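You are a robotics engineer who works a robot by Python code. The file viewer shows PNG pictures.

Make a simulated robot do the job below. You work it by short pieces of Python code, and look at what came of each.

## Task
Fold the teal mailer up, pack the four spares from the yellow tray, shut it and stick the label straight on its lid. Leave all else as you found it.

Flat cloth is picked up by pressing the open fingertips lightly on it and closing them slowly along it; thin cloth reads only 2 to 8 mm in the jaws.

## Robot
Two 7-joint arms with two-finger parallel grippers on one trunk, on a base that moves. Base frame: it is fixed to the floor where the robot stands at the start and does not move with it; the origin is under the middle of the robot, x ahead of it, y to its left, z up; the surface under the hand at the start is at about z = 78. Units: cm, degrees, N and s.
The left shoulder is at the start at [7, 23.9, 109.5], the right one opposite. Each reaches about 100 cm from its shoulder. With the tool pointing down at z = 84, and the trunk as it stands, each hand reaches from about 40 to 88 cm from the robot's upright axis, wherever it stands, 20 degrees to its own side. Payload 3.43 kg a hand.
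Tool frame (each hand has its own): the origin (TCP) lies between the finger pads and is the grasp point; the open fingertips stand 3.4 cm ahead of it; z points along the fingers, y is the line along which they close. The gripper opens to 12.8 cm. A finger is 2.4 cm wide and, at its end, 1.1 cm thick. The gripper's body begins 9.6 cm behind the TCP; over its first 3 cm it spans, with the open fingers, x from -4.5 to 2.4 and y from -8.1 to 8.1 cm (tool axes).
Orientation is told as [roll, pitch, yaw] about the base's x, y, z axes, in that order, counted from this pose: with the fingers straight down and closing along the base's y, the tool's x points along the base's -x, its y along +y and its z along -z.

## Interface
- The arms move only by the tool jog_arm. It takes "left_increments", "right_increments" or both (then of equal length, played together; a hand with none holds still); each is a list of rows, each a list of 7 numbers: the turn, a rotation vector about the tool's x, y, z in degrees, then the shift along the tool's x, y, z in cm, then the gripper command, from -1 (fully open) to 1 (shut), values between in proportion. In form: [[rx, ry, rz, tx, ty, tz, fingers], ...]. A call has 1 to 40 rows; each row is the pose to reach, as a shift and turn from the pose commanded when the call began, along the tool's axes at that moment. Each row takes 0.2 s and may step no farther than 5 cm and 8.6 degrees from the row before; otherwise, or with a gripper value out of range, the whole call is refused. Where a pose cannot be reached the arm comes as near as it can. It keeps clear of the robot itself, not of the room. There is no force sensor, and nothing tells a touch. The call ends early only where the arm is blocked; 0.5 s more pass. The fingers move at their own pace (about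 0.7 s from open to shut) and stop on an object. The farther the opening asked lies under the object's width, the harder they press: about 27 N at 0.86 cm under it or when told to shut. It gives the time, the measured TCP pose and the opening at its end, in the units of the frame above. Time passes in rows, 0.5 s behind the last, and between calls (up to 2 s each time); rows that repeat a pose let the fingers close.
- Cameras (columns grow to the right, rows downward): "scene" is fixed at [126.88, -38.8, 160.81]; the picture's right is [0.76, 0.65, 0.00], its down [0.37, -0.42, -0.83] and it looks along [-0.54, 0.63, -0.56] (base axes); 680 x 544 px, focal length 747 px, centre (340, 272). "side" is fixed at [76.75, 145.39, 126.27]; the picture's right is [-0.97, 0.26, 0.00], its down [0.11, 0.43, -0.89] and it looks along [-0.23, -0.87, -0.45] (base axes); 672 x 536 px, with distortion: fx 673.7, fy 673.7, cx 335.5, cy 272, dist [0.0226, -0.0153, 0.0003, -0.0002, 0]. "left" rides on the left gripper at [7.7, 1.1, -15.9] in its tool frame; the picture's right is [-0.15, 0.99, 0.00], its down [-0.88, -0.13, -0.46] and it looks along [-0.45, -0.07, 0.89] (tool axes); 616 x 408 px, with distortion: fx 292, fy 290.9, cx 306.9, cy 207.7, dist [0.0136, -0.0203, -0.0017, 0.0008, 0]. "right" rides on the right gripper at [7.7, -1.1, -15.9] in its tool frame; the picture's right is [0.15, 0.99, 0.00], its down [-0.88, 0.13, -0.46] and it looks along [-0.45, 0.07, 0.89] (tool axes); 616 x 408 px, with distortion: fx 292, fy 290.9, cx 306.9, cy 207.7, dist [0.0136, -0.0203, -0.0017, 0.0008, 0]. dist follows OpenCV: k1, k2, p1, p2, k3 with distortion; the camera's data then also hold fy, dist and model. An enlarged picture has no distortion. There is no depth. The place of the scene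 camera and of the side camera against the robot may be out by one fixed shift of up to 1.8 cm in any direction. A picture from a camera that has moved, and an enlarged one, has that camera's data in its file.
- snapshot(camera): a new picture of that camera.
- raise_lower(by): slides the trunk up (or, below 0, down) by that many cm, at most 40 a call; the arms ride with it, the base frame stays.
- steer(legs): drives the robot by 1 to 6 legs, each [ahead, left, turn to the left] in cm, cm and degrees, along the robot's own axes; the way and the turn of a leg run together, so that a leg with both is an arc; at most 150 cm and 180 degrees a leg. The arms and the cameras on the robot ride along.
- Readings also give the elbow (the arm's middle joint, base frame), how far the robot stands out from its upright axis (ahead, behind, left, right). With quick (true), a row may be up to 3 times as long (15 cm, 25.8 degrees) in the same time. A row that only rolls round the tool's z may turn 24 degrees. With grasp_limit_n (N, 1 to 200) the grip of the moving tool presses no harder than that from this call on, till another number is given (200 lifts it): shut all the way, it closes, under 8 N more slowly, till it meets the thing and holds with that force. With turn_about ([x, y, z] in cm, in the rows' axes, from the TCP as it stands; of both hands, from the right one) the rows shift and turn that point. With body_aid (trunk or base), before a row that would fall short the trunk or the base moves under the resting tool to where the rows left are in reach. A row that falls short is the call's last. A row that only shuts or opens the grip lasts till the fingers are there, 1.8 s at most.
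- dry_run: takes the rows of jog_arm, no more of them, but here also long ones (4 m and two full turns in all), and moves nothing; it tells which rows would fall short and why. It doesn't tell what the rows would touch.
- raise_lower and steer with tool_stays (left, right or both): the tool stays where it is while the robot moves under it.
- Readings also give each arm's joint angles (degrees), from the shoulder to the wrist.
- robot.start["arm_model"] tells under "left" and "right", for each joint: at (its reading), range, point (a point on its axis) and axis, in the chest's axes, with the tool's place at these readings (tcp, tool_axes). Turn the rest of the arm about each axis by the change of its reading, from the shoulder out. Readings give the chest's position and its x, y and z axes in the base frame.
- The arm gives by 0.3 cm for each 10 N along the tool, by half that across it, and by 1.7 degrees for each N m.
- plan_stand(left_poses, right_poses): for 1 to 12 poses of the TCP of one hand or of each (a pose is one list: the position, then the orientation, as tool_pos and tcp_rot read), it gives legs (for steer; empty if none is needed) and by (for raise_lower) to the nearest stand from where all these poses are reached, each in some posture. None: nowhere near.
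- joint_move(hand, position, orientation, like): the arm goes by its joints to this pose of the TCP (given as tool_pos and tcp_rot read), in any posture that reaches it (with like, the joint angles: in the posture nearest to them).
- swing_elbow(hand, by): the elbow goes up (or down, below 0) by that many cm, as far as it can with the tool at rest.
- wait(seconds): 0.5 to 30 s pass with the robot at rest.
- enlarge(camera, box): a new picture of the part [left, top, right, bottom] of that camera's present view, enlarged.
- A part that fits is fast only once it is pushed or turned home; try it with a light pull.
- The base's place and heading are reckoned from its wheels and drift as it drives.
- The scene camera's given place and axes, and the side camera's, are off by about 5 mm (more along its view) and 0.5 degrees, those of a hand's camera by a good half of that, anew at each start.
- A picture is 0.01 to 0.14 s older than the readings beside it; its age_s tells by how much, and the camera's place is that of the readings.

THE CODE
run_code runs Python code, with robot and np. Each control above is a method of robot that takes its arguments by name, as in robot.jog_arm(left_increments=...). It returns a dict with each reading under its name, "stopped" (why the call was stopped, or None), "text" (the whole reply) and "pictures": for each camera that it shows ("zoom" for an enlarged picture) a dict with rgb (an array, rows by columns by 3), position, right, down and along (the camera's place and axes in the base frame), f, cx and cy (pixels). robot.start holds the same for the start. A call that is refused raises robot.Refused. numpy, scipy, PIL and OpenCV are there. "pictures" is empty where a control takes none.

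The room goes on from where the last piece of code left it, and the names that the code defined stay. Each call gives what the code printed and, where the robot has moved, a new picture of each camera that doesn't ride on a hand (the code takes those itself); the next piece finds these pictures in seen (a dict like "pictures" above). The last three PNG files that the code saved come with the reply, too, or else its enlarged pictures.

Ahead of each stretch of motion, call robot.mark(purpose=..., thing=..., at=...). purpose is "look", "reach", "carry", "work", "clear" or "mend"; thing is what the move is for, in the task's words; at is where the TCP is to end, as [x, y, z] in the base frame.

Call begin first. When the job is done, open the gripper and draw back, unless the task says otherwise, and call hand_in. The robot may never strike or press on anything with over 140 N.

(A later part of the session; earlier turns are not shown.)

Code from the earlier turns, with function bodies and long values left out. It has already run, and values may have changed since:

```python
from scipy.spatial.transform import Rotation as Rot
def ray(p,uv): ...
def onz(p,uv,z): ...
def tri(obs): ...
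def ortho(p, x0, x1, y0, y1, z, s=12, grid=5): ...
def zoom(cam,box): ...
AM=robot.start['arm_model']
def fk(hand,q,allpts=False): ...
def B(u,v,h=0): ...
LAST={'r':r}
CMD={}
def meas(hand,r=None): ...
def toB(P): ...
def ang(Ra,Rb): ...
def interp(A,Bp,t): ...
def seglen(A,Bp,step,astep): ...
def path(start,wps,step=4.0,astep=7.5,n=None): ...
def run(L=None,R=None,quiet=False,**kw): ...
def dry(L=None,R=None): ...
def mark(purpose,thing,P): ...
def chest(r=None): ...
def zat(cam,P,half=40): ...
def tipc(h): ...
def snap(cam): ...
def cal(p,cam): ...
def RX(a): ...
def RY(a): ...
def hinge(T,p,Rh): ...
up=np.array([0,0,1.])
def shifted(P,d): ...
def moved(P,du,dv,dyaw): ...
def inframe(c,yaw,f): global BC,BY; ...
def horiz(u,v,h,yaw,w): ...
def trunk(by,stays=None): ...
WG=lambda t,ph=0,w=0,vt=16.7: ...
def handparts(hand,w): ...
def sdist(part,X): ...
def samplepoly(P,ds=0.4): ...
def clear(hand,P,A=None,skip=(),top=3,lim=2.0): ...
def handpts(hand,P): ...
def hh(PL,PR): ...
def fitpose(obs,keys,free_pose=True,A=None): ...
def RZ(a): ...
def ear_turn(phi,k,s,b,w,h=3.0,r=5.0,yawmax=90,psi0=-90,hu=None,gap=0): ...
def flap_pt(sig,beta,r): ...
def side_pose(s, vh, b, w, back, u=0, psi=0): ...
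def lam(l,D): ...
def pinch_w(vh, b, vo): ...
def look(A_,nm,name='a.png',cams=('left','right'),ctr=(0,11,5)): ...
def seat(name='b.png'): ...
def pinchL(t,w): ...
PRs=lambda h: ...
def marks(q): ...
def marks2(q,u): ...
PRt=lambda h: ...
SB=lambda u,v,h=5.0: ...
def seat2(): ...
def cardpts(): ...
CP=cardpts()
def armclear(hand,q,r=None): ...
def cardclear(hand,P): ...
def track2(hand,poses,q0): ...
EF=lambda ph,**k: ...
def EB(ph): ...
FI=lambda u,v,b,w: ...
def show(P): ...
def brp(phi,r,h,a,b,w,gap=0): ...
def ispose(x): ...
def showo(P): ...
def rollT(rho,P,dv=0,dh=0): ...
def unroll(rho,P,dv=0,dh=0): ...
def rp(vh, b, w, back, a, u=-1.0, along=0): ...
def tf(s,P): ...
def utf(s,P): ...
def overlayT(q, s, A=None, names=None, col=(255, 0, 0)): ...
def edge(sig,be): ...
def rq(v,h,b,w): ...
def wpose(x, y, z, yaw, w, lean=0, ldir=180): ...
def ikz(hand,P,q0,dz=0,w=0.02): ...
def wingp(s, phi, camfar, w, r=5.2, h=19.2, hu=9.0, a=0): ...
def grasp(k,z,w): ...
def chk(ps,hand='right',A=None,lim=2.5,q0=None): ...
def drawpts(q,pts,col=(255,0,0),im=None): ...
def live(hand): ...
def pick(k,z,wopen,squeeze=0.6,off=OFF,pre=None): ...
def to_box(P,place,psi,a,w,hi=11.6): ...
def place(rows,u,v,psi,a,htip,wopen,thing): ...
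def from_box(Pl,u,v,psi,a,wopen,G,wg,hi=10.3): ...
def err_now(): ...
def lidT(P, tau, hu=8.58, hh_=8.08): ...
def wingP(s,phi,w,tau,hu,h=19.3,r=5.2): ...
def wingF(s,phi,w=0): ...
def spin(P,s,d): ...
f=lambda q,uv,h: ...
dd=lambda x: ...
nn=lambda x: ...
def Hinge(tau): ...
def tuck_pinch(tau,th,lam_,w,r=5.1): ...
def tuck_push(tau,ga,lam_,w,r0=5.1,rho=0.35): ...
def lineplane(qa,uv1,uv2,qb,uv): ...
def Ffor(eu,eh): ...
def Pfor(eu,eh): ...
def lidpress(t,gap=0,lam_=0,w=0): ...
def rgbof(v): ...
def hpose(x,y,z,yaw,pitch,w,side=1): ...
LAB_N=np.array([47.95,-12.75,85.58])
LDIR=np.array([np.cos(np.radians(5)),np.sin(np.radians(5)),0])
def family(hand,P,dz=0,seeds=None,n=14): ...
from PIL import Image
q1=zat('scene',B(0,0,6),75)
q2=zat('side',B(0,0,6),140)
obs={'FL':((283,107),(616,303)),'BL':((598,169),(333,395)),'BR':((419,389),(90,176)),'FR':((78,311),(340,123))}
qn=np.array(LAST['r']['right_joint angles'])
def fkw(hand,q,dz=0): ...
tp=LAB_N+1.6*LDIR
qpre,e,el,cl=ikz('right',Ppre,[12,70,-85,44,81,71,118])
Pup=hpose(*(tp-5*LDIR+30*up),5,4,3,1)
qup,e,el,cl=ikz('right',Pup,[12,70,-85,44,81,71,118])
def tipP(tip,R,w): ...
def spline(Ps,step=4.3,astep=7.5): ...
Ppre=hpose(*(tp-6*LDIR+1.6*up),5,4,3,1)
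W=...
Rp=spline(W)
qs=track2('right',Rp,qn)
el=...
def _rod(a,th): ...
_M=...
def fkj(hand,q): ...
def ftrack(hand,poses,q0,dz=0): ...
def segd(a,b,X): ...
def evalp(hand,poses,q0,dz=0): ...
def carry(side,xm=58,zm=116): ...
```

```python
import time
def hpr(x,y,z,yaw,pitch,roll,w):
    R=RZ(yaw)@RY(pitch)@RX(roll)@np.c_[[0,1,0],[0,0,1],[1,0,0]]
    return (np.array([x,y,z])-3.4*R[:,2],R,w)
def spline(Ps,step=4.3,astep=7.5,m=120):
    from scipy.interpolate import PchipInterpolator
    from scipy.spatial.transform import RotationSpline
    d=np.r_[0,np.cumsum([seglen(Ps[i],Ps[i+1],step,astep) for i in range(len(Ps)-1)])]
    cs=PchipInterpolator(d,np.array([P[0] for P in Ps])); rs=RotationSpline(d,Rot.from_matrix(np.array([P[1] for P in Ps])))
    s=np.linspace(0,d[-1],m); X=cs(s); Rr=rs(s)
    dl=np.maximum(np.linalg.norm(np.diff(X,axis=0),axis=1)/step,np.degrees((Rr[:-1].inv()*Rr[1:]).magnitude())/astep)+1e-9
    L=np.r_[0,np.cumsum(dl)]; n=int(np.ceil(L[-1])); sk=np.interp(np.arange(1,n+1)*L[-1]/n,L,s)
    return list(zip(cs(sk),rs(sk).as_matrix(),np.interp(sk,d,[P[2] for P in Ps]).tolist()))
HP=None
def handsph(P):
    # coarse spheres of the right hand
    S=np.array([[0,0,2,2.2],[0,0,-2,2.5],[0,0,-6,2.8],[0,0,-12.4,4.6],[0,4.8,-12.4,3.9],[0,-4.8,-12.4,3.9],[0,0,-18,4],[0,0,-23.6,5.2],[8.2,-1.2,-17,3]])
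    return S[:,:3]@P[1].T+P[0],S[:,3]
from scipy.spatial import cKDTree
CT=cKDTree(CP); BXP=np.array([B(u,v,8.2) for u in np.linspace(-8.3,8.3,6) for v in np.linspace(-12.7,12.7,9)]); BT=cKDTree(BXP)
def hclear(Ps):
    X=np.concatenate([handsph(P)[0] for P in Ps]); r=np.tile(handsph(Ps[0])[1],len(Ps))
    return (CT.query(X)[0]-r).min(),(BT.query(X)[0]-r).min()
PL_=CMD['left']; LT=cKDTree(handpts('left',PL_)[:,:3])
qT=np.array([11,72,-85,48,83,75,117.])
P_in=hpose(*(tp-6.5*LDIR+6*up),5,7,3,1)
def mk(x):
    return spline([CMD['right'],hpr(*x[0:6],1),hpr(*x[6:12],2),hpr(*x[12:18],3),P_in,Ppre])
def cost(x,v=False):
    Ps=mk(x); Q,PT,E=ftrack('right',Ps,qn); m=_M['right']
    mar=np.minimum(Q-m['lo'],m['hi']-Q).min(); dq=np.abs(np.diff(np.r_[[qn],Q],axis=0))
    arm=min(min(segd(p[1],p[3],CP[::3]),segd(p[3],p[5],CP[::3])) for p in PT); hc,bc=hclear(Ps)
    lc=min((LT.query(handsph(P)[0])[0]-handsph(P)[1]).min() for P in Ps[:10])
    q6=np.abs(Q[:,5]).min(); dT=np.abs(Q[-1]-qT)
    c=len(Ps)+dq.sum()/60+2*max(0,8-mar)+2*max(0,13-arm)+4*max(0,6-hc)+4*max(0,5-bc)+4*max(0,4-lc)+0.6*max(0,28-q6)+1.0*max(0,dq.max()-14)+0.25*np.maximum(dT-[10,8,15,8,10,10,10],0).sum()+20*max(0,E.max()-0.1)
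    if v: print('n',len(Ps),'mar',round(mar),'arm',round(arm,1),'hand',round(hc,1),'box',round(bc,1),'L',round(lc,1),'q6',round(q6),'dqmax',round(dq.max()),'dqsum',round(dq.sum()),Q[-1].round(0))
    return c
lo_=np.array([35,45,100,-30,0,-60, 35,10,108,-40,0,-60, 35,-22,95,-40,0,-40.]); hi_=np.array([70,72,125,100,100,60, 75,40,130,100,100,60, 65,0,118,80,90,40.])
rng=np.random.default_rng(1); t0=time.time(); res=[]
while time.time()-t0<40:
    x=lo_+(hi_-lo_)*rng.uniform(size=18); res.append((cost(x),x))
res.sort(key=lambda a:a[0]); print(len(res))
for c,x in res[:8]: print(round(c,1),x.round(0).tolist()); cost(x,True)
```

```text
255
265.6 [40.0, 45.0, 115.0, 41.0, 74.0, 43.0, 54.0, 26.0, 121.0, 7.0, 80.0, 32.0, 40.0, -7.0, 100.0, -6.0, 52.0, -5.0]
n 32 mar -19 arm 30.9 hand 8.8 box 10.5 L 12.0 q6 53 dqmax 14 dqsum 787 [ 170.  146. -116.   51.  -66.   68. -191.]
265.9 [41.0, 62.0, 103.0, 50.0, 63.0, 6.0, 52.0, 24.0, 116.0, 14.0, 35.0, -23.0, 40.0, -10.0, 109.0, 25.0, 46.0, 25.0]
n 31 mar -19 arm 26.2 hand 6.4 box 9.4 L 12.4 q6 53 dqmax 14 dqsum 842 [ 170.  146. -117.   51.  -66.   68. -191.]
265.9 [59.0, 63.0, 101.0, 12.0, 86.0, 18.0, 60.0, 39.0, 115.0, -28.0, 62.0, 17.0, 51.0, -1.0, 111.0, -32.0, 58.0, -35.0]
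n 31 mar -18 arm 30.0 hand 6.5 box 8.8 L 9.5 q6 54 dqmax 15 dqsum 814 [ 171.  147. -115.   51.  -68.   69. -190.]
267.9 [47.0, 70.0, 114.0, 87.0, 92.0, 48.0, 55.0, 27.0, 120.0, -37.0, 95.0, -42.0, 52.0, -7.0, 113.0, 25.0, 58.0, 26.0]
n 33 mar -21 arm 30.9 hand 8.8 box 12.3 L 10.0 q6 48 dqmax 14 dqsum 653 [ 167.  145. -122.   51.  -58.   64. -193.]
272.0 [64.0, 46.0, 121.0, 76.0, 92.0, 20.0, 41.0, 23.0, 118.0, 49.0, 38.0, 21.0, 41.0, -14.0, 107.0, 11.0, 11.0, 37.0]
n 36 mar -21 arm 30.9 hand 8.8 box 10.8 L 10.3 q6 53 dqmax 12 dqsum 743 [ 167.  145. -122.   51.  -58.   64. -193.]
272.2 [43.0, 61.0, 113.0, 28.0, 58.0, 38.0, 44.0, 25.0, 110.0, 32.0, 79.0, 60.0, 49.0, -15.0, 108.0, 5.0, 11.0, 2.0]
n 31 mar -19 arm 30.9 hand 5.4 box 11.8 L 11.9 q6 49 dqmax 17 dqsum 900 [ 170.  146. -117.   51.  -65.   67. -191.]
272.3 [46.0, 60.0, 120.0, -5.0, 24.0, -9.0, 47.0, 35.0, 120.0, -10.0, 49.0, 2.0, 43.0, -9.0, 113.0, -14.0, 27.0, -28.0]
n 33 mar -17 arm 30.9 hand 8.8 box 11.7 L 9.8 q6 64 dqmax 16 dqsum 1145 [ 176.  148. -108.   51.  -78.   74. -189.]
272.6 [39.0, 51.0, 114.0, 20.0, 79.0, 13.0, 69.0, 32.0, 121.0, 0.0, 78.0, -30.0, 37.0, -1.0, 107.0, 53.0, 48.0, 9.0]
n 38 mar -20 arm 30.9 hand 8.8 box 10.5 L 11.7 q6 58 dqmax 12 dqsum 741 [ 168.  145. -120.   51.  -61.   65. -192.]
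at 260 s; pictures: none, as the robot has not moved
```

```python
from scipy.special import comb
def bfk(hand,Q):
    m=_M[hand]; N=len(Q); R=np.tile(np.eye(3),(N,1,1)); t=np.zeros((N,3)); P=np.zeros((N,7,3)); Ax=np.zeros((N,7,3)); th=np.radians(Q-m['at'])
    for i in range(7):
        a=m['ax'][i]; p=m['pt'][i]; K=np.array([[0,-a[2],a[1]],[a[2],0,-a[0]],[-a[1],a[0],0]])
        P[:,i]=R@p+t; Ax[:,i]=R@a; Ri=np.eye(3)+np.sin(th[:,i])[:,None,None]*K+(1-np.cos(th[:,i]))[:,None,None]*(K@K)
        t=np.einsum('nij,nj->ni',R,p-Ri@p)+t; R=R@Ri
    tcp=R@m['tcp']+t
    return tcp,R@m['T'],P,np.concatenate([np.cross(Ax,tcp[:,None]-P),30*Ax],2).transpose(0,2,1)
def btrack(hand,X,Rm,q0,dz=0):
    c,A=chest(); c=c+[0,0,dz]; N,n=X.shape[:2]; q=np.tile(np.array(q0,float),(N,1)); Q=np.zeros((N,n,7)); PT=np.zeros((N,n,7,3)); E=np.zeros((N,n))
    for k in range(n):
        p=(X[:,k]-c)@A; R=A.T@Rm[:,k]
        for it in range(3):
            t,T,pts,J=bfk(hand,q); M=R@T.transpose(0,2,1); w=0.5*np.stack([M[:,2,1]-M[:,1,2],M[:,0,2]-M[:,2,0],M[:,1,0]-M[:,0,1]],1)
            e=np.concatenate([p-t,30*w],1)
            dq=np.degrees((J.transpose(0,2,1)@np.linalg.solve(J@J.transpose(0,2,1)+0.5*np.eye(6),e[...,None]))[...,0])
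            q=q+dq*np.minimum(1,12/(np.abs(dq).max(1,keepdims=True)+1e-9))
        Q[:,k]=q; PT[:,k]=pts@A.T+c; E[:,k]=np.linalg.norm(e,axis=1)
    return Q,PT,E
SPH=np.array([[0,0,2,2.2],[0,0,-2,2.5],[0,0,-6,2.8],[0,0,-12.4,4.6],[0,4.8,-12.4,3.9],[0,-4.8,-12.4,3.9],[0,0,-18,4],[0,0,-23.6,5.2],[8.2,-1.2,-17,3]])
H0=np.c_[[0,1,0],[0,0,1],[1,0,0]].astype(float)
def bez(Cc,n):
    K=Cc.shape[1]-1; t=np.linspace(0,1,n+1)[:,None]; Bm=comb(K,np.arange(K+1))*t**np.arange(K+1)*(1-t)**(K-np.arange(K+1))
    Y=np.einsum('tk,nkd->ntd',Bm,Cc); Rm=(Rot.from_euler('ZYX',Y[...,3:].reshape(-1,3),degrees=True).as_matrix()@H0).reshape(len(Cc),n+1,3,3)
    return Y[...,:3]-3.4*Rm[...,2],Rm
def bcost(Cc,q0,qT,tol,sph=SPH,n=30,dz=0,boxfrom=0,boxto=None,v=False,Lc=True):
    X,Rm=bez(Cc,n); N=len(Cc)
    dl=np.linalg.norm(np.diff(X,axis=1),axis=2)/4.3; da=np.degrees(np.arccos(np.clip((np.einsum('ntij,ntij->nt',Rm[:,1:],Rm[:,:-1])-1)/2,-1,1)))/7.5
    rows=np.maximum(dl,da).sum(1); Q,PT,E=btrack('right',X[:,1:],Rm[:,1:],q0,dz); m=_M['right']
    mar=np.minimum(Q-m['lo'],m['hi']-Q).min((1,2)); dq=np.abs(np.diff(np.concatenate([np.tile(q0,(N,1,1)),Q],1),axis=1)); rate=(dq.max(2)/np.maximum(dl,da)).max(1)
    S=np.einsum('ntij,kj->ntki',Rm,sph[:,:3])+X[:,:,None]
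    hc=(CT.query(S.reshape(-1,3))[0].reshape(N,n+1,-1)-sph[:,3]).min((1,2)); bc=(BT.query(S[:,boxfrom:boxto].reshape(-1,3))[0].reshape(N,-1,len(sph))-sph[:,3]).min((1,2))
    lc=(LT.query(S[:,:10].reshape(-1,3))[0].reshape(N,10,-1)-sph[:,3]).min((1,2)) if Lc else np.full(N,99.)
    low=(S[...,2]-sph[:,3]); lowm=np.minimum(low[:,3:-3].min((1,2)),PT[:,:,3,2].min(1)-6)
    Ar=np.concatenate([PT[:,:,3:4]+(PT[:,:,5:6]-PT[:,:,3:4])*np.linspace(0,1,5)[:,None],PT[:,:,1:2]+(PT[:,:,3:4]-PT[:,:,1:2])*np.array([.6,.8])[:,None]],2)
    arm=CT.query(Ar.reshape(-1,3))[0].reshape(N,-1).min(1)
    dT=np.maximum(np.abs(Q[:,-1]-qT)-tol,0).sum(1)
    c=rows+dq.sum((1,2))/60+2*np.maximum(0,8-mar)+2*np.maximum(0,14-arm)+4*np.maximum(0,6.5-hc)+4*np.maximum(0,5-bc)+4*np.maximum(0,4-lc)+np.maximum(0,rate-13)+0.25*dT+10*np.maximum(0,E.max(1)-0.2)+3*np.maximum(0,82-lowm)
    if v:
        for i in range(N): print('c',round(c[i],1),'rows',round(rows[i]),'mar',round(mar[i]),'arm',round(arm[i],1),'hand',round(hc[i],1),'box',round(bc[i],1),'L',round(lc[i],1),'q6',round(np.abs(Q[i,:,5]).min()),'rate',round(rate[i]),'dqsum',round(dq[i].sum()),Q[i,-1].round(0))
    return c
tip0=CMD['right'][0]+3.4*CMD['right'][1][:,2]; tipE=Ppre[0]+3.4*Ppre[1][:,2]
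def mkC(Z,rollE):
    N=len(Z); s=np.c_[np.tile(tip0,(N,1)),15.3+Z[:,0],np.full(N,90.),Z[:,0]]
    e=np.tile(np.r_[tipE,5,4,rollE],(N,1)); e1=e.copy(); e1[:,0]-=Z[:,25]; e1[:,2]+=Z[:,26]
    return np.stack([s,Z[:,1:7],Z[:,7:13],Z[:,13:19],Z[:,19:25],e1,e],1)
def cem(fn,mu,sd,it=12,N=300,seed=0,tmax=25):
    rng=np.random.default_rng(seed); t0=time.time(); best=(1e9,None)
    for k in range(it):
        Z=mu+sd*rng.normal(size=(N,len(mu))); 
        if best[1] is not None: Z[0]=best[1]
        c=fn(Z); i=np.argsort(c)[:N//10]; best=(c[i[0]],Z[i[0]].copy()); mu=Z[i].mean(0); sd=0.6*Z[i].std(0)+0.4*sd
        if time.time()-t0>tmax: break
    return best,mu,sd,k
print(ang(hpr(*tip0,15.3+30,90,30,0)[1],CMD['right'][1]))
OUT={}
for rollE,qT_ in ((0,[13,72,-88,48,84,75,117]),(180,[13,72,-88,48,-96,-75,117]),(-180,[13,72,-88,48,-96,-75,117])):
    mu=np.r_[0, 46,65,120,15,60,rollE*.2, 55,45,130,15,30,rollE*.4, 55,10,130,10,10,rollE*.7, 45,-12,115,5,5,rollE*.9, 2,8]
    sd=np.r_[30, np.tile([15,15,15,40,40,50],4),1,2]
    fn=lambda Z: bcost(mkC(Z,rollE),qn,np.array(qT_),np.array([10,8,15,8,10,10,10]))
    b,mu,sd,k=cem(fn,mu,sd,it=20,tmax=18); OUT[rollE]=(b,mu,sd,qT_); print(rollE,k,b[1].round(0).tolist())
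    bcost(mkC(b[1][None],rollE),qn,np.array(qT_),10,v=True)
```

```text
1.4563294969493676e-14
0 11 [4.0, 60.0, 93.0, 124.0, 76.0, 99.0, 19.0, 61.0, 45.0, 135.0, 27.0, 12.0, 43.0, 42.0, 32.0, 135.0, 15.0, -35.0, -16.0, 45.0, -20.0, 106.0, 16.0, 55.0, 12.0, 4.0, 9.0]
c 219.0 rows 31 mar -6 arm 30.7 hand 8.8 box 8.1 L 7.6 q6 6 rate 22 dqsum 989 [  39.   69. -150.   51.  -65.  -93.  -63.]
180 10 [43.0, 65.0, 77.0, 121.0, 51.0, 9.0, 16.0, 64.0, 15.0, 129.0, 31.0, -1.0, 97.0, 57.0, -14.0, 100.0, -22.0, 11.0, 190.0, 44.0, -12.0, 128.0, 78.0, 66.0, 146.0, 2.0, 4.0]
c 49.6 rows 31 mar 11 arm 22.5 hand 7.8 box 8.1 L 7.6 q6 1 rate 16 dqsum 877 [  6.  75. -88.  51. -92. -79. 114.]
-180 10 [-24.0, 43.0, 43.0, 121.0, 58.0, 83.0, -33.0, 43.0, 51.0, 134.0, 33.0, 63.0, -98.0, 65.0, 2.0, 142.0, -59.0, 12.0, -138.0, 46.0, -5.0, 117.0, -17.0, -16.0, -103.0, 2.0, 8.0]
c 296.4 rows 30 mar -36 arm 30.7 hand 8.8 box 8.1 L 7.6 q6 3 rate 13 dqsum 861 [ 155.  135. -148.   51. -198.  -54. -208.]
at 260 s; pictures: none, as the robot has not moved
```

```python
b,mu,sd,qT_=OUT[180]; qT_=np.array([12,74,-90,50,-94,-78,116])
fn=lambda Z: bcost(mkC(Z,180),qn,qT_,np.array([8,8,12,8,10,10,10]))
b2,mu2,sd2,k=cem(fn,b[1],np.maximum(sd,np.r_[10,np.tile([6,6,6,15,15,20],4),.5,1]),it=40,tmax=55,seed=3); print(k,b2[1].round(0).tolist())
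Cb=mkC(b2[1][None],180); bcost(Cb,qn,qT_,10,v=True)
def bez2rows(Cc,w0,w1,step=4.3,astep=7.5):
    X,Rm=bez(Cc,200); X=X[0]; Rr=Rot.from_matrix(Rm[0])
    dl=np.maximum(np.linalg.norm(np.diff(X,axis=0),axis=1)/step,np.degrees((Rr[:-1].inv()*Rr[1:]).magnitude())/astep)
    L=np.r_[0,np.cumsum(dl)]; n=int(np.ceil(L[-1])); idx=np.interp(np.arange(1,n+1)*L[-1]/n,L,np.arange(201)); out=[]
    for j,s in enumerate(idx):
        i=min(int(s),199); out.append(interp((X[i],Rm[0,i],0),(X[i+1],Rm[0,i+1],0),s-i)[:2]+(w0+(w1-w0)*min(1,(j+1)/(0.6*n)),))
    return out
Rp=bez2rows(Cb,0,3); Q,PT,E=ftrack('right',Rp,qn)
for P,q,pt in zip(Rp,Q,PT):
    lw=handpts('right',P); print((P[0]+3.4*P[1][:,2]).round(0),P[1][:,2].round(2),q.round(0).astype(int),'el',pt[3].round(0),'card',cardclear('right',P),armclear('right',q),'low',round((lw[:,2]-lw[:,3]).min(),1))
d=dry(R=Rp)
```

```text
37 [73.0, 76.0, 65.0, 111.0, 62.0, 12.0, 46.0, 43.0, 10.0, 129.0, 17.0, 7.0, 83.0, 44.0, -13.0, 99.0, -30.0, 7.0, 180.0, 53.0, -3.0, 125.0, 87.0, 45.0, 130.0, 2.0, 2.0]
c 41.8 rows 28 mar 15 arm 20.2 hand 7.1 box 8.1 L 7.6 q6 2 rate 12 dqsum 786 [  14.   75. -101.   51.  -87.  -81.  114.]
[48. 74. 97.] [ 0.01  0.13 -0.99] [  97   13 -113  100  -88   61  -11] el [ 47.  40. 136.] card 28.9 29.2 low 96.7
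[51. 73. 99.] [ 0.03  0.25 -0.97] [  97   20 -112  103  -90   55  -14] el [ 46.  34. 136.] card 26.1 27.8 low 98.2
[ 53.  71. 100.] [ 0.07  0.36 -0.93] [  97   27 -110  106  -92   50  -16] el [ 45.  29. 136.] card 23.1 26.5 low 99.8
[ 55.  68. 102.] [ 0.12  0.46 -0.88] [  96   34 -109  109  -94   45  -16] el [ 43.  24. 135.] card 20.1 25.2 low 101.3
[ 56.  65. 104.] [ 0.18  0.54 -0.82] [  96   42 -108  112  -97   41  -14] el [ 41.  19. 135.] card 17.2 23.9 low 102.9
[ 57.  62. 106.] [ 0.25  0.6  -0.76] [  95   49 -107  116 -101   36  -12] el [ 38.  15. 134.] card 14.6 22.6 low 104.4
[ 57.  58. 107.] [ 0.32  0.64 -0.69] [  94   56 -106  119 -106   32   -8] el [ 35.  11. 133.] card 12.3 21.4 low 105.8
[ 57.  55. 108.] [ 0.4   0.67 -0.63] [  92   63 -105  122 -110   29   -3] el [ 31.   7. 133.] card 10.4 20.5 low 107.1
[ 57.  51. 110.] [ 0.47  0.67 -0.57] [  90   70 -103  125 -115   26    2] el [ 27.   4. 132.] card 9.1 20.1 low 108.3
[ 57.  47. 111.] [ 0.54  0.66 -0.52] [  88   76 -102  127 -119   22    8] el [ 23.   2. 131.] card 8.8 20.2 low 109.3
[ 56.  42. 112.] [ 0.61  0.64 -0.47] [  86   82 -100  128 -123   19   14] el [ 18.   0. 131.] card 8.7 20.8 low 110.3
[ 56.  38. 112.] [ 0.67  0.61 -0.42] [  84   88 -100  129 -126   15   21] el [ 14.  -1. 131.] card 9.0 21.9 low 111.1
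[ 55.  34. 113.] [ 0.72  0.58 -0.39] [  83   94 -100  129 -129   11   27] el [ 10.  -2. 132.] card 9.4 23.3 low 111.8
[ 54.  30. 113.] [ 0.76  0.54 -0.35] [  83   99 -101  128 -129    7   30] el [  6.  -2. 132.] card 9.1 24.9 low 112.3
[ 53.  26. 114.] [ 0.8   0.5  -0.33] [  79  103  -99  127 -124    2   31] el [  3.  -3. 133.] card 8.6 26.7 low 112.4
[ 52.  21. 114.] [ 0.83  0.46 -0.31] [  69  107  -93  124 -121   -5   34] el [  1.  -2. 136.] card 7.6 28.6 low 112.3
[ 51.  17. 114.] [ 0.85  0.43 -0.29] [  60  110  -89  121 -121  -13   41] el [ -0.  -2. 138.] card 7.0 30.4 low 112.0
[ 51.  13. 114.] [ 0.87  0.4  -0.29] [  53  112  -87  117 -123  -20   51] el [ -1.  -2. 140.] card 7.0 32.3 low 111.6
[ 50.   9. 113.] [ 0.88  0.38 -0.29] [  47  113  -86  112 -125  -27   61] el [ -0.  -1. 142.] card 7.6 34.0 low 110.9
[ 49.   5. 113.] [ 0.88  0.37 -0.29] [  42  113  -85  106 -128  -34   72] el [  1.  -1. 143.] card 8.7 35.6 low 110.1
[ 48.   1. 111.] [ 0.88  0.38 -0.3 ] [  36  112  -85   98 -131  -41   84] el [  2.  -1. 143.] card 9.9 36.9 low 108.8
[ 48.  -3. 110.] [ 0.86  0.39 -0.32] [  32  110  -85   89 -134  -49   95] el [  4.  -1. 142.] card 10.8 37.8 low 107.0
[ 47.  -6. 108.] [ 0.85  0.42 -0.32] [  29  106  -86   79 -135  -56  105] el [  6.  -2. 140.] card 11.4 38.4 low 104.5
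[ 46.  -8. 104.] [ 0.85  0.42 -0.31] [  28  101  -89   71 -133  -63  111] el [  8.  -2. 137.] card 11.5 38.2 low 100.7
[ 46. -10. 100.] [ 0.88  0.39 -0.27] [  27   96  -95   65 -125  -68  112] el [  9.  -2. 133.] card 11.1 37.3 low 96.4
[ 45. -11.  97.] [ 0.92  0.33 -0.22] [  25   91 -100   62 -115  -72  112] el [ 10.  -2. 130.] card 10.5 36.1 low 92.3
[ 44. -12.  94.] [ 0.95  0.26 -0.17] [  22   86 -103   59 -105  -76  112] el [ 11.  -1. 126.] card 9.9 34.6 low 88.4
[ 44. -12.  91.] [ 0.98  0.18 -0.12] [  18   81 -104   56  -95  -80  112] el [ 12.  -1. 123.] card 9.3 32.8 low 84.6
[ 44. -13.  87.] [ 0.99  0.09 -0.07] [  15   75 -103   51  -87  -82  114] el [ 12.   1. 118.] card 8.6 30.8 low 80.7
right hand would fall short: row 28 (row 28: the arm is stretched; short by 3.1 cm and 324.0 degrees; another posture of the arm reaches the last pose; with body_aid the robot looks for a place from which the rows are in reach)
at 260 s; pictures: scene, side
```

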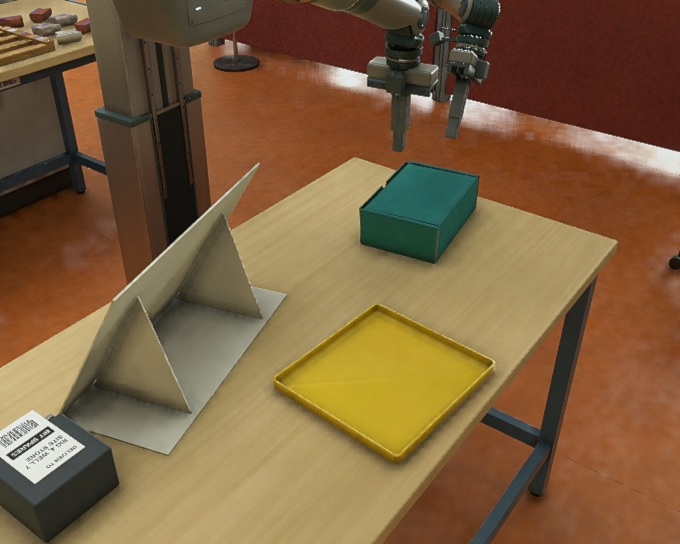

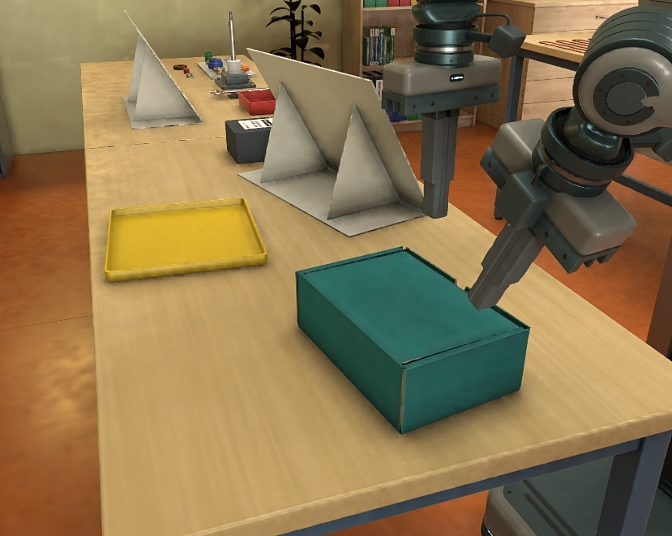

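```python
d=dry(R=Rp[:20])
if 'fall short' not in d['text']:
    mark('reach','label',Ppre)
    r=run(R=Rp[:20]); print('pred',Q[19].round(0))
    p=snap('right'); Image.fromarray(p['rgb']).save('a.png')
```

```text
every row is in reach
left tip [ 0.8  13.8  14.62] err [ 0.3  -0.19  0.11] rot err [-0.2  0.1  0.3] w 0.0 q [54, 52, -63, 105, 85, -70, 53] elb [-21.  52.  38.]
right tip [-20.85 -71.3   32.93] err [ 0.11 -0.49 -1.25] rot err [0.98 0.17 0.02] w 2.92 q [40, 112, -86, 104, -127, -36, 72] elb [-69. -64.  64.]
t 265.6 stopped None chest [-6.35, 63.14, 132.47]
pred [  42.  113.  -85.  106. -128.  -34.   72.]
at 266 s; pictures: scene, side, a.png
```

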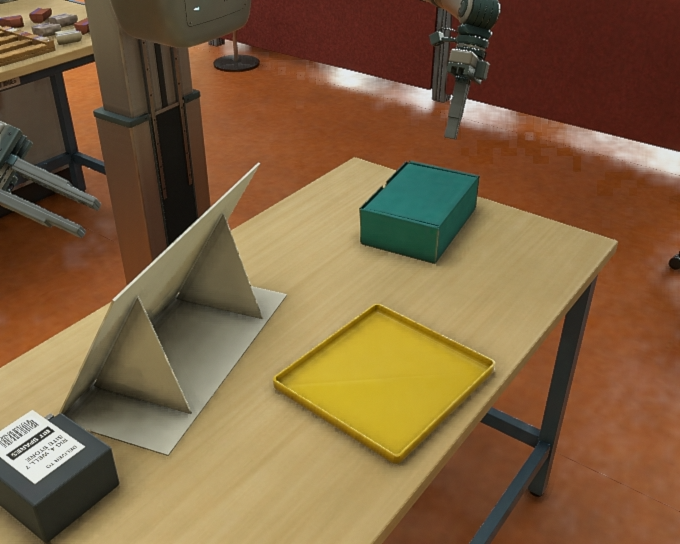

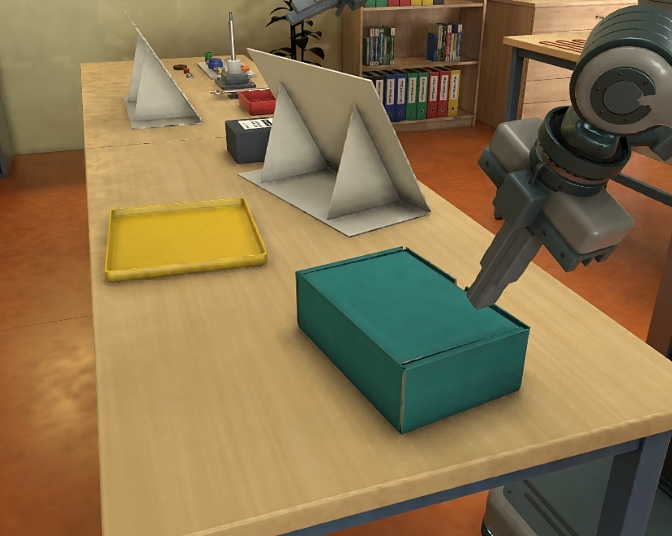

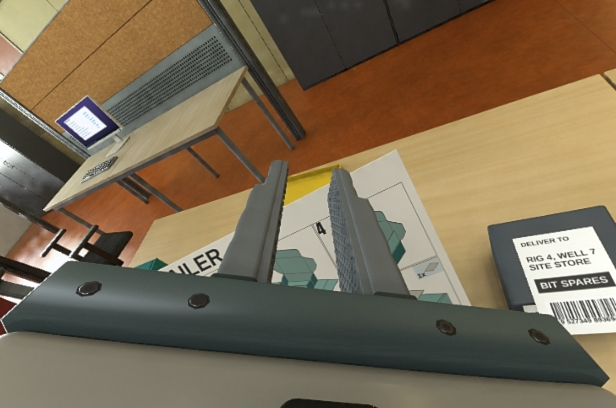

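```python
LS=np.cross(up,LDIR)
labc=[LAB_N+3.75*LS,LAB_N-3.75*LS,LAB_N+11.4*LDIR-3.75*LS,LAB_N+11.4*LDIR+3.75*LS]
qz=cal(zoom('right',[460,200,616,350]),'right'); im=drawpts(qz,labc); Image.fromarray(im).save('a.png')
im=ortho(p,42,66,-24,0,85.58,s=28,grid=2); Image.fromarray(im).save('b.png'); print(np.round(labc,2))
```

```text
[[ 47.62  -9.01  85.58]
 [ 48.28 -16.49  85.58]
 [ 59.63 -15.49  85.58]
 [ 58.98  -8.02  85.58]]
at 266 s; pictures: a.png, b.png
```

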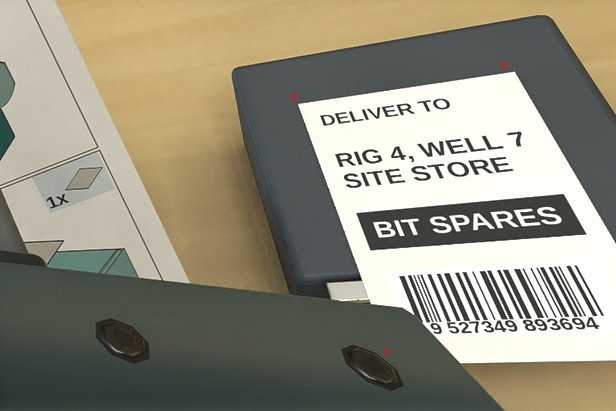

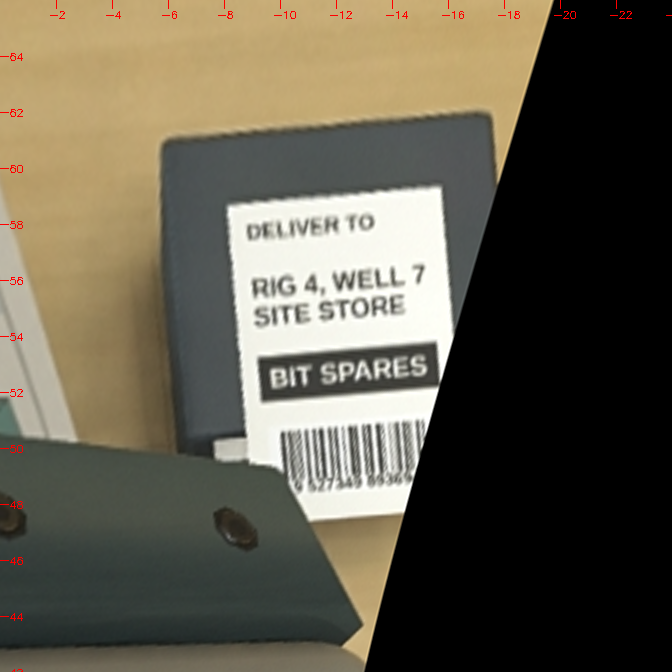

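```python
seg=Rp[20:]; n=len(seg); seg=[shifted(P,np.array([0,0.5,1.1])*min(1,(i+1)/4)) for i,P in enumerate(seg)]
seg=path(CMD['right'],seg,step=4.3,astep=7.6)
d=dry(R=seg)
if 'fall short' not in d['text']:
    r=run(R=seg); print(meas('right')[0],err_now(),r['right_tcp_rot'])
    p=snap('right'); Image.fromarray(drawpts(p,labc)).save('a.png')
    qz=zat('right',LAB_N+2*LDIR,90); Image.fromarray(drawpts(qz,labc+tipc('right'))).save('b.png')
```

```text
every row is in reach
left tip [ 0.79 13.8  14.63] err [ 0.29 -0.19  0.12] rot err [-0.2  0.1  0.3] w 0.0 q [53, 52, -63, 105, 85, -70, 52] elb [-22.  52.  38.]
right tip [-30.77 -86.28   8.53] err [-0.04 -0.22 -1.39] rot err [1.14 0.1  0.1 ] w 2.92 q [12, 75, -99, 52, -88, -81, 114] elb [-58. -65.  41.]
t 268.0 stopped None chest [-6.16, 63.14, 132.5]
[ 40.21 -13.15  87.13] [ 0.02 -0.22 -1.39] [-85.7, -1.1, 95.1]
at 268 s; pictures: scene, side, a.png, b.png
```

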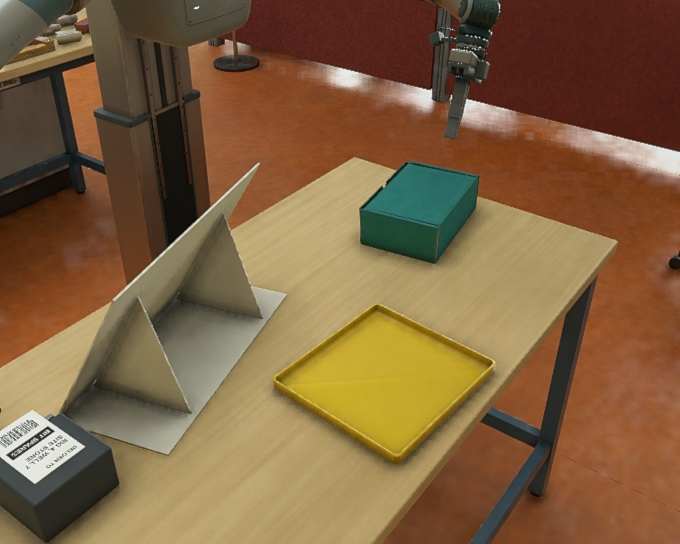

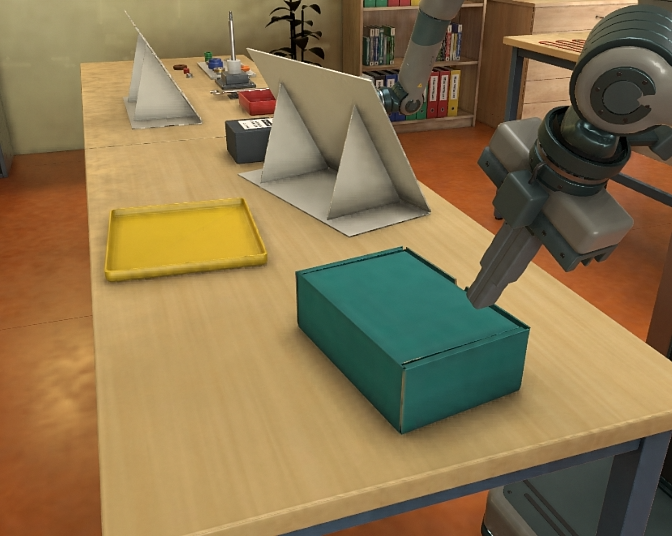

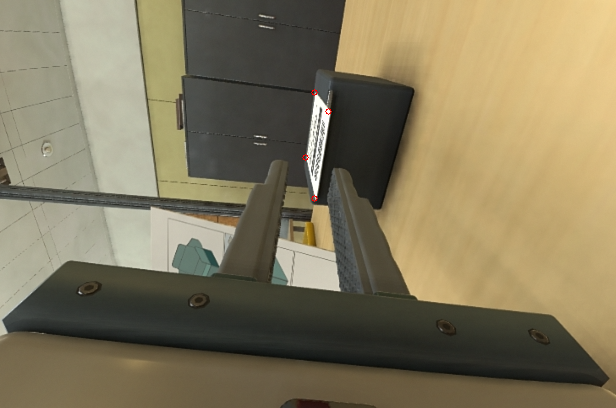

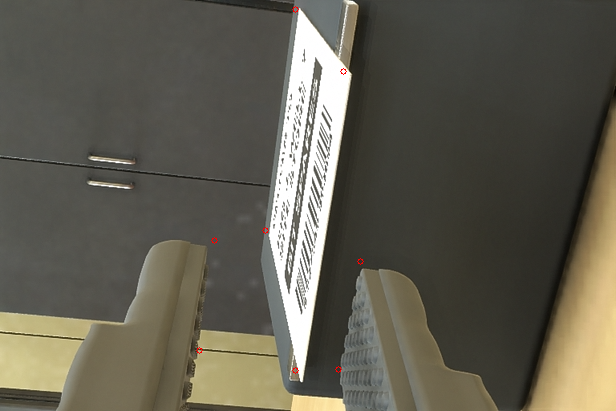

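```python
def onplane(q,uv,P0,nrm):
    d=ray(q,np.array(uv,float)); return q['position']+d*((P0-q['position'])@nrm)/(d@nrm)
for off in (0,-0.3,-0.6):
    a=onplane(qz,(351,74),LAB_N+off*LDIR,LDIR); b=onplane(qz,(301,381),LAB_N+off*LDIR,LDIR); print(off,a.round(2),b.round(2),np.linalg.norm(a-b).round(2),((a+b)/2).round(2))
pm,Rm_=meas('right')
for uv in ((207,245),(363,269)):
    X=onplane(qz,uv,pm+3.4*Rm_[:,2],Rm_[:,2]); print('tip corner in tool',((X-pm)@Rm_).round(2))
qs_=zat('scene',LAB_N+3*LDIR+2*LS,45); Image.fromarray(drawpts(qs_,labc+tipc('right'))).save('a.png')
qw=zat('right',LAB_N+2*LDIR-3*LS,52); Image.fromarray(drawpts(qw,labc)).save('b.png')
qw2=zat('right',LAB_N+1*LDIR+3*LS,52); Image.fromarray(drawpts(qw2,labc)).save('c.png')
print(pm+3.4*Rm_[:,2],qz['position'])
```

```text
0 [ 48.27 -16.45  85.4 ] [47.6  -8.72 85.39] 7.76 [ 47.94 -12.58  85.39]
-0.3 [ 47.98 -16.52  85.45] [47.31 -8.89 85.44] 7.66 [ 47.64 -12.7   85.45]
-0.6 [ 47.68 -16.59  85.5 ] [47.02 -9.06 85.49] 7.56 [ 47.35 -12.83  85.5 ]
tip corner in tool [ 1.07 -1.58  3.4 ]
tip corner in tool [1.05 1.56 3.4 ]
[ 43.59 -12.84  86.88] [ 25.51 -22.01  89.43]
at 268 s; pictures: a.png, b.png, c.png
```

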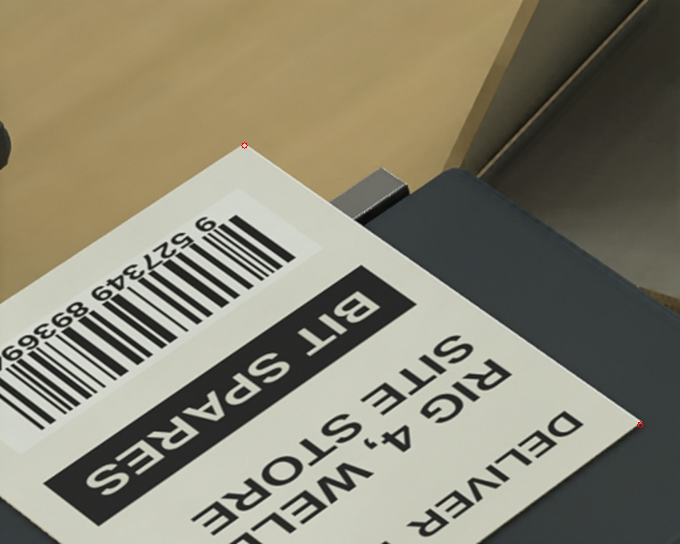

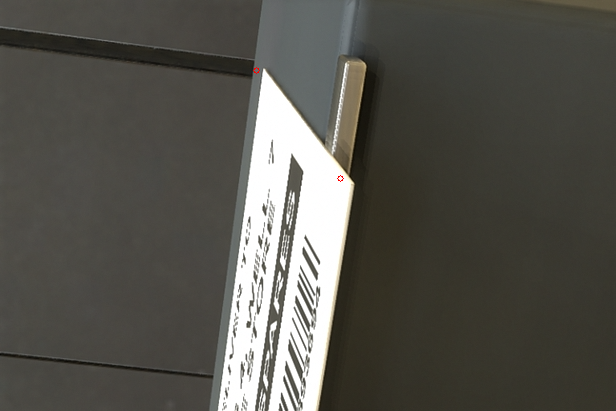

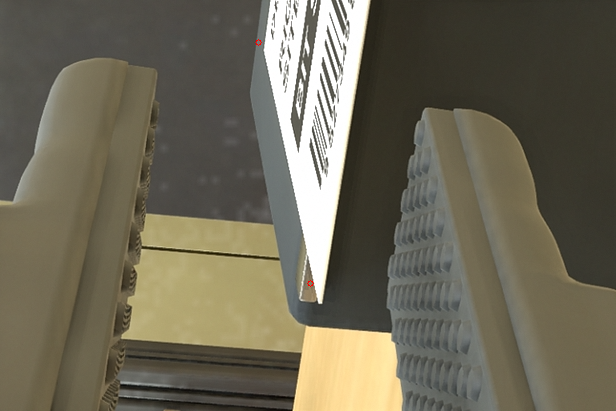

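```python
def comp(Pwant,hand='right'):
    # command that gives Pwant with the present sag
    p,R=meas(hand); c=CMD[hand]; dR=R@c[1].T
    return (Pwant[0]-(p-c[0]),dR.T@Pwant[1],Pwant[2])
LN=np.array([47.55,-12.75,85.46])
Pk=comp(hpose(*(LN+1.6*LDIR+0.55*up),5,4,3,-1))
Pm=shifted(Pk,-3*LDIR)
seg=path(CMD['right'],[Pm,Pk],step=1.6)
mark('reach','label',hpose(*(LN+1.6*LDIR+0.55*up),5,4,3,-1))
r=run(R=seg); pm,Rm_=meas('right'); print(pm+3.4*Rm_[:,2],r['right_tcp_rot'])
qw=zat('right',LN+1*LDIR,100); Image.fromarray(qw['rgb']).save('a.png')
qs_=zat('scene',LAB_N+3*LDIR+2*LS,45); Image.fromarray(qs_['rgb']).save('b.png')
```

```text
left tip [ 0.81 13.79 14.61] err [ 0.31 -0.2   0.11] rot err [-0.1  0.1  0.3] w 0.0 q [53, 52, -63, 105, 85, -70, 52] elb [-22.  52.  38.]
right tip [-25.4  -87.59   7.36] err [-0.09 -0.28 -1.67] rot err [1.17 0.3  0.1 ] w 2.92 q [19, 70, -101, 44, -90, -76, 117] elb [-55. -64.  38.]
t 269.4 stopped None chest [-6.12, 63.15, 132.53]
[ 49.11 -12.68  85.71] [-85.8, 0.0, 95.0]
at 269 s; pictures: scene, side, a.png, b.png
```

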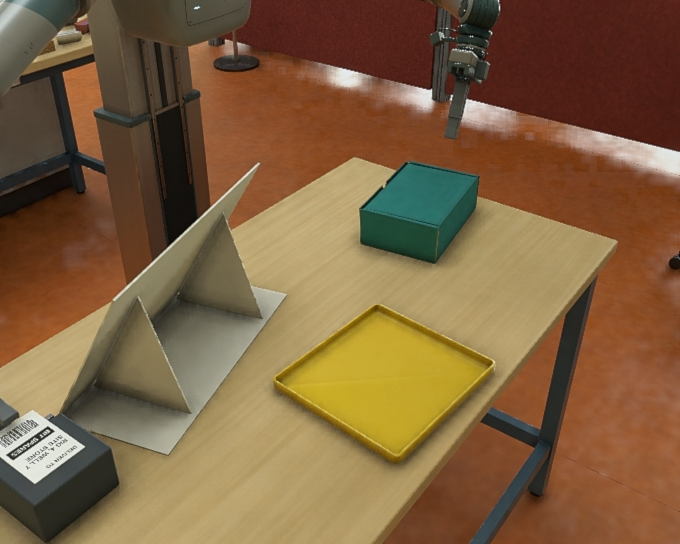

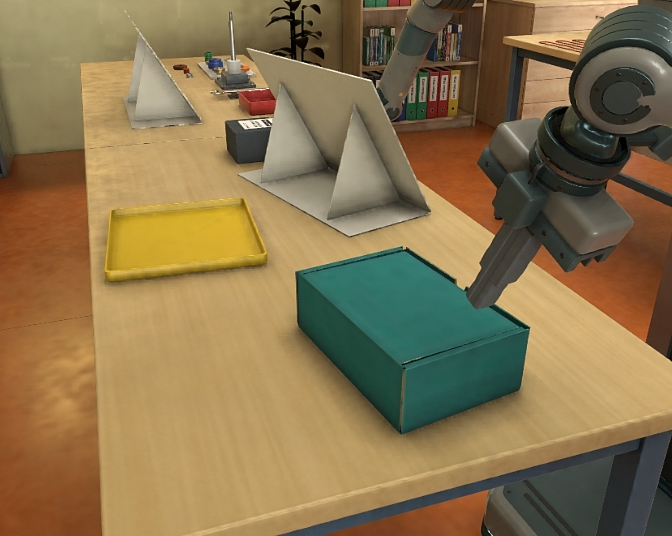

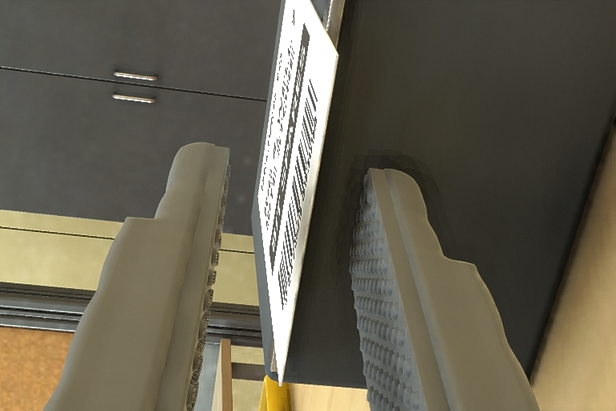

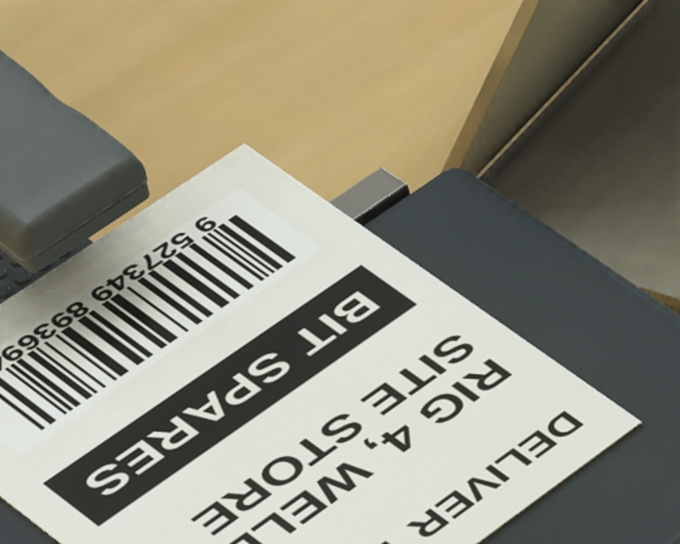

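```python
for uv in ((148,197),(28,277)):
    X=onz(qs_,np.array(uv,float),85.58+1.8); print(((X-LAB_N)@LDIR).round(2),((X-LAB_N)@LS).round(2))
pm,Rm_=meas('right')
for zt in (1.4,1.8,2.2,2.6):
    a=onplane(qw,(338,55),pm+zt*Rm_[:,2],Rm_[:,2]); b=onplane(qw,(280,386),pm+zt*Rm_[:,2],Rm_[:,2]); print(zt,((a-pm)@Rm_).round(2),((b-pm)@Rm_).round(2),np.linalg.norm(a-b).round(2))
```

```text
1.66 1.1
1.68 -1.3
1.4 [3.64 0.21 1.4 ] [-3.9   0.21  1.4 ] 7.54
1.8 [3.55 0.25 1.8 ] [-4.16  0.25  1.8 ] 7.71
2.2 [3.47 0.28 2.2 ] [-4.42  0.29  2.2 ] 7.89
2.6 [3.38 0.32 2.6 ] [-4.68  0.32  2.6 ] 8.06
at 269 s; pictures: none, as the robot has not moved
```

```python
c0=CMD['right']
seg=[(c0[0]+0.15*up,c0[1],2.0),(c0[0]+0.3*up,c0[1],1.0),(c0[0]+0.4*up,c0[1],0.3),(c0[0]+0.4*up,c0[1],0),(c0[0]+0.4*up,c0[1],0)]
r=run(R=seg); print(r['right_width'])
qw=zat('right',LN+2*LDIR,100); Image.fromarray(qw['rgb']).save('a.png')
c1=CMD['right']
P1=shifted(c1,3.5*up-2.0*LDIR)
mark('work','label',P1)
r=run(R=path(c1,[shifted(c1,0.8*up-0.5*LDIR),P1],step=1.0))
qw=zat('right',LN+2*LDIR+3*up,120); Image.fromarray(qw['rgb']).save('b.png')
qs_=zat('scene',LAB_N+3*LDIR+2*LS+2*up,70); Image.fromarray(qs_['rgb']).save('c.png')
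```

```text
left tip [ 0.8  13.79 14.62] err [ 0.3  -0.2   0.11] rot err [-0.2  0.1  0.3] w 0.0 q [53, 52, -63, 105, 85, -70, 52] elb [-22.  52.  38.]
right tip [-25.28 -87.5    7.96] err [ 0.04 -0.19 -1.47] rot err [1.07 0.31 0.  ] w 0.0 q [19, 71, -101, 46, -90, -75, 116] elb [-55. -64.  38.]
t 270.7 stopped None chest [-6.14, 63.15, 132.53]
0.0
left tip [ 0.8  13.81 14.62] err [ 0.29 -0.18  0.11] rot err [-0.2  0.1  0.3] w 0.0 q [53, 52, -63, 105, 85, -70, 52] elb [-22.  52.  38.]
right tip [-27.25 -87.06  11.38] err [ 0.03 -0.1  -1.55] rot err [1.07 0.31 0.  ] w 0.0 q [19, 78, -100, 56, -90, -76, 112] elb [-57. -66.  43.]
t 272.2 stopped None chest [-6.16, 63.15, 132.52]
at 272 s; pictures: scene, side, a.png, b.png, c.png
```

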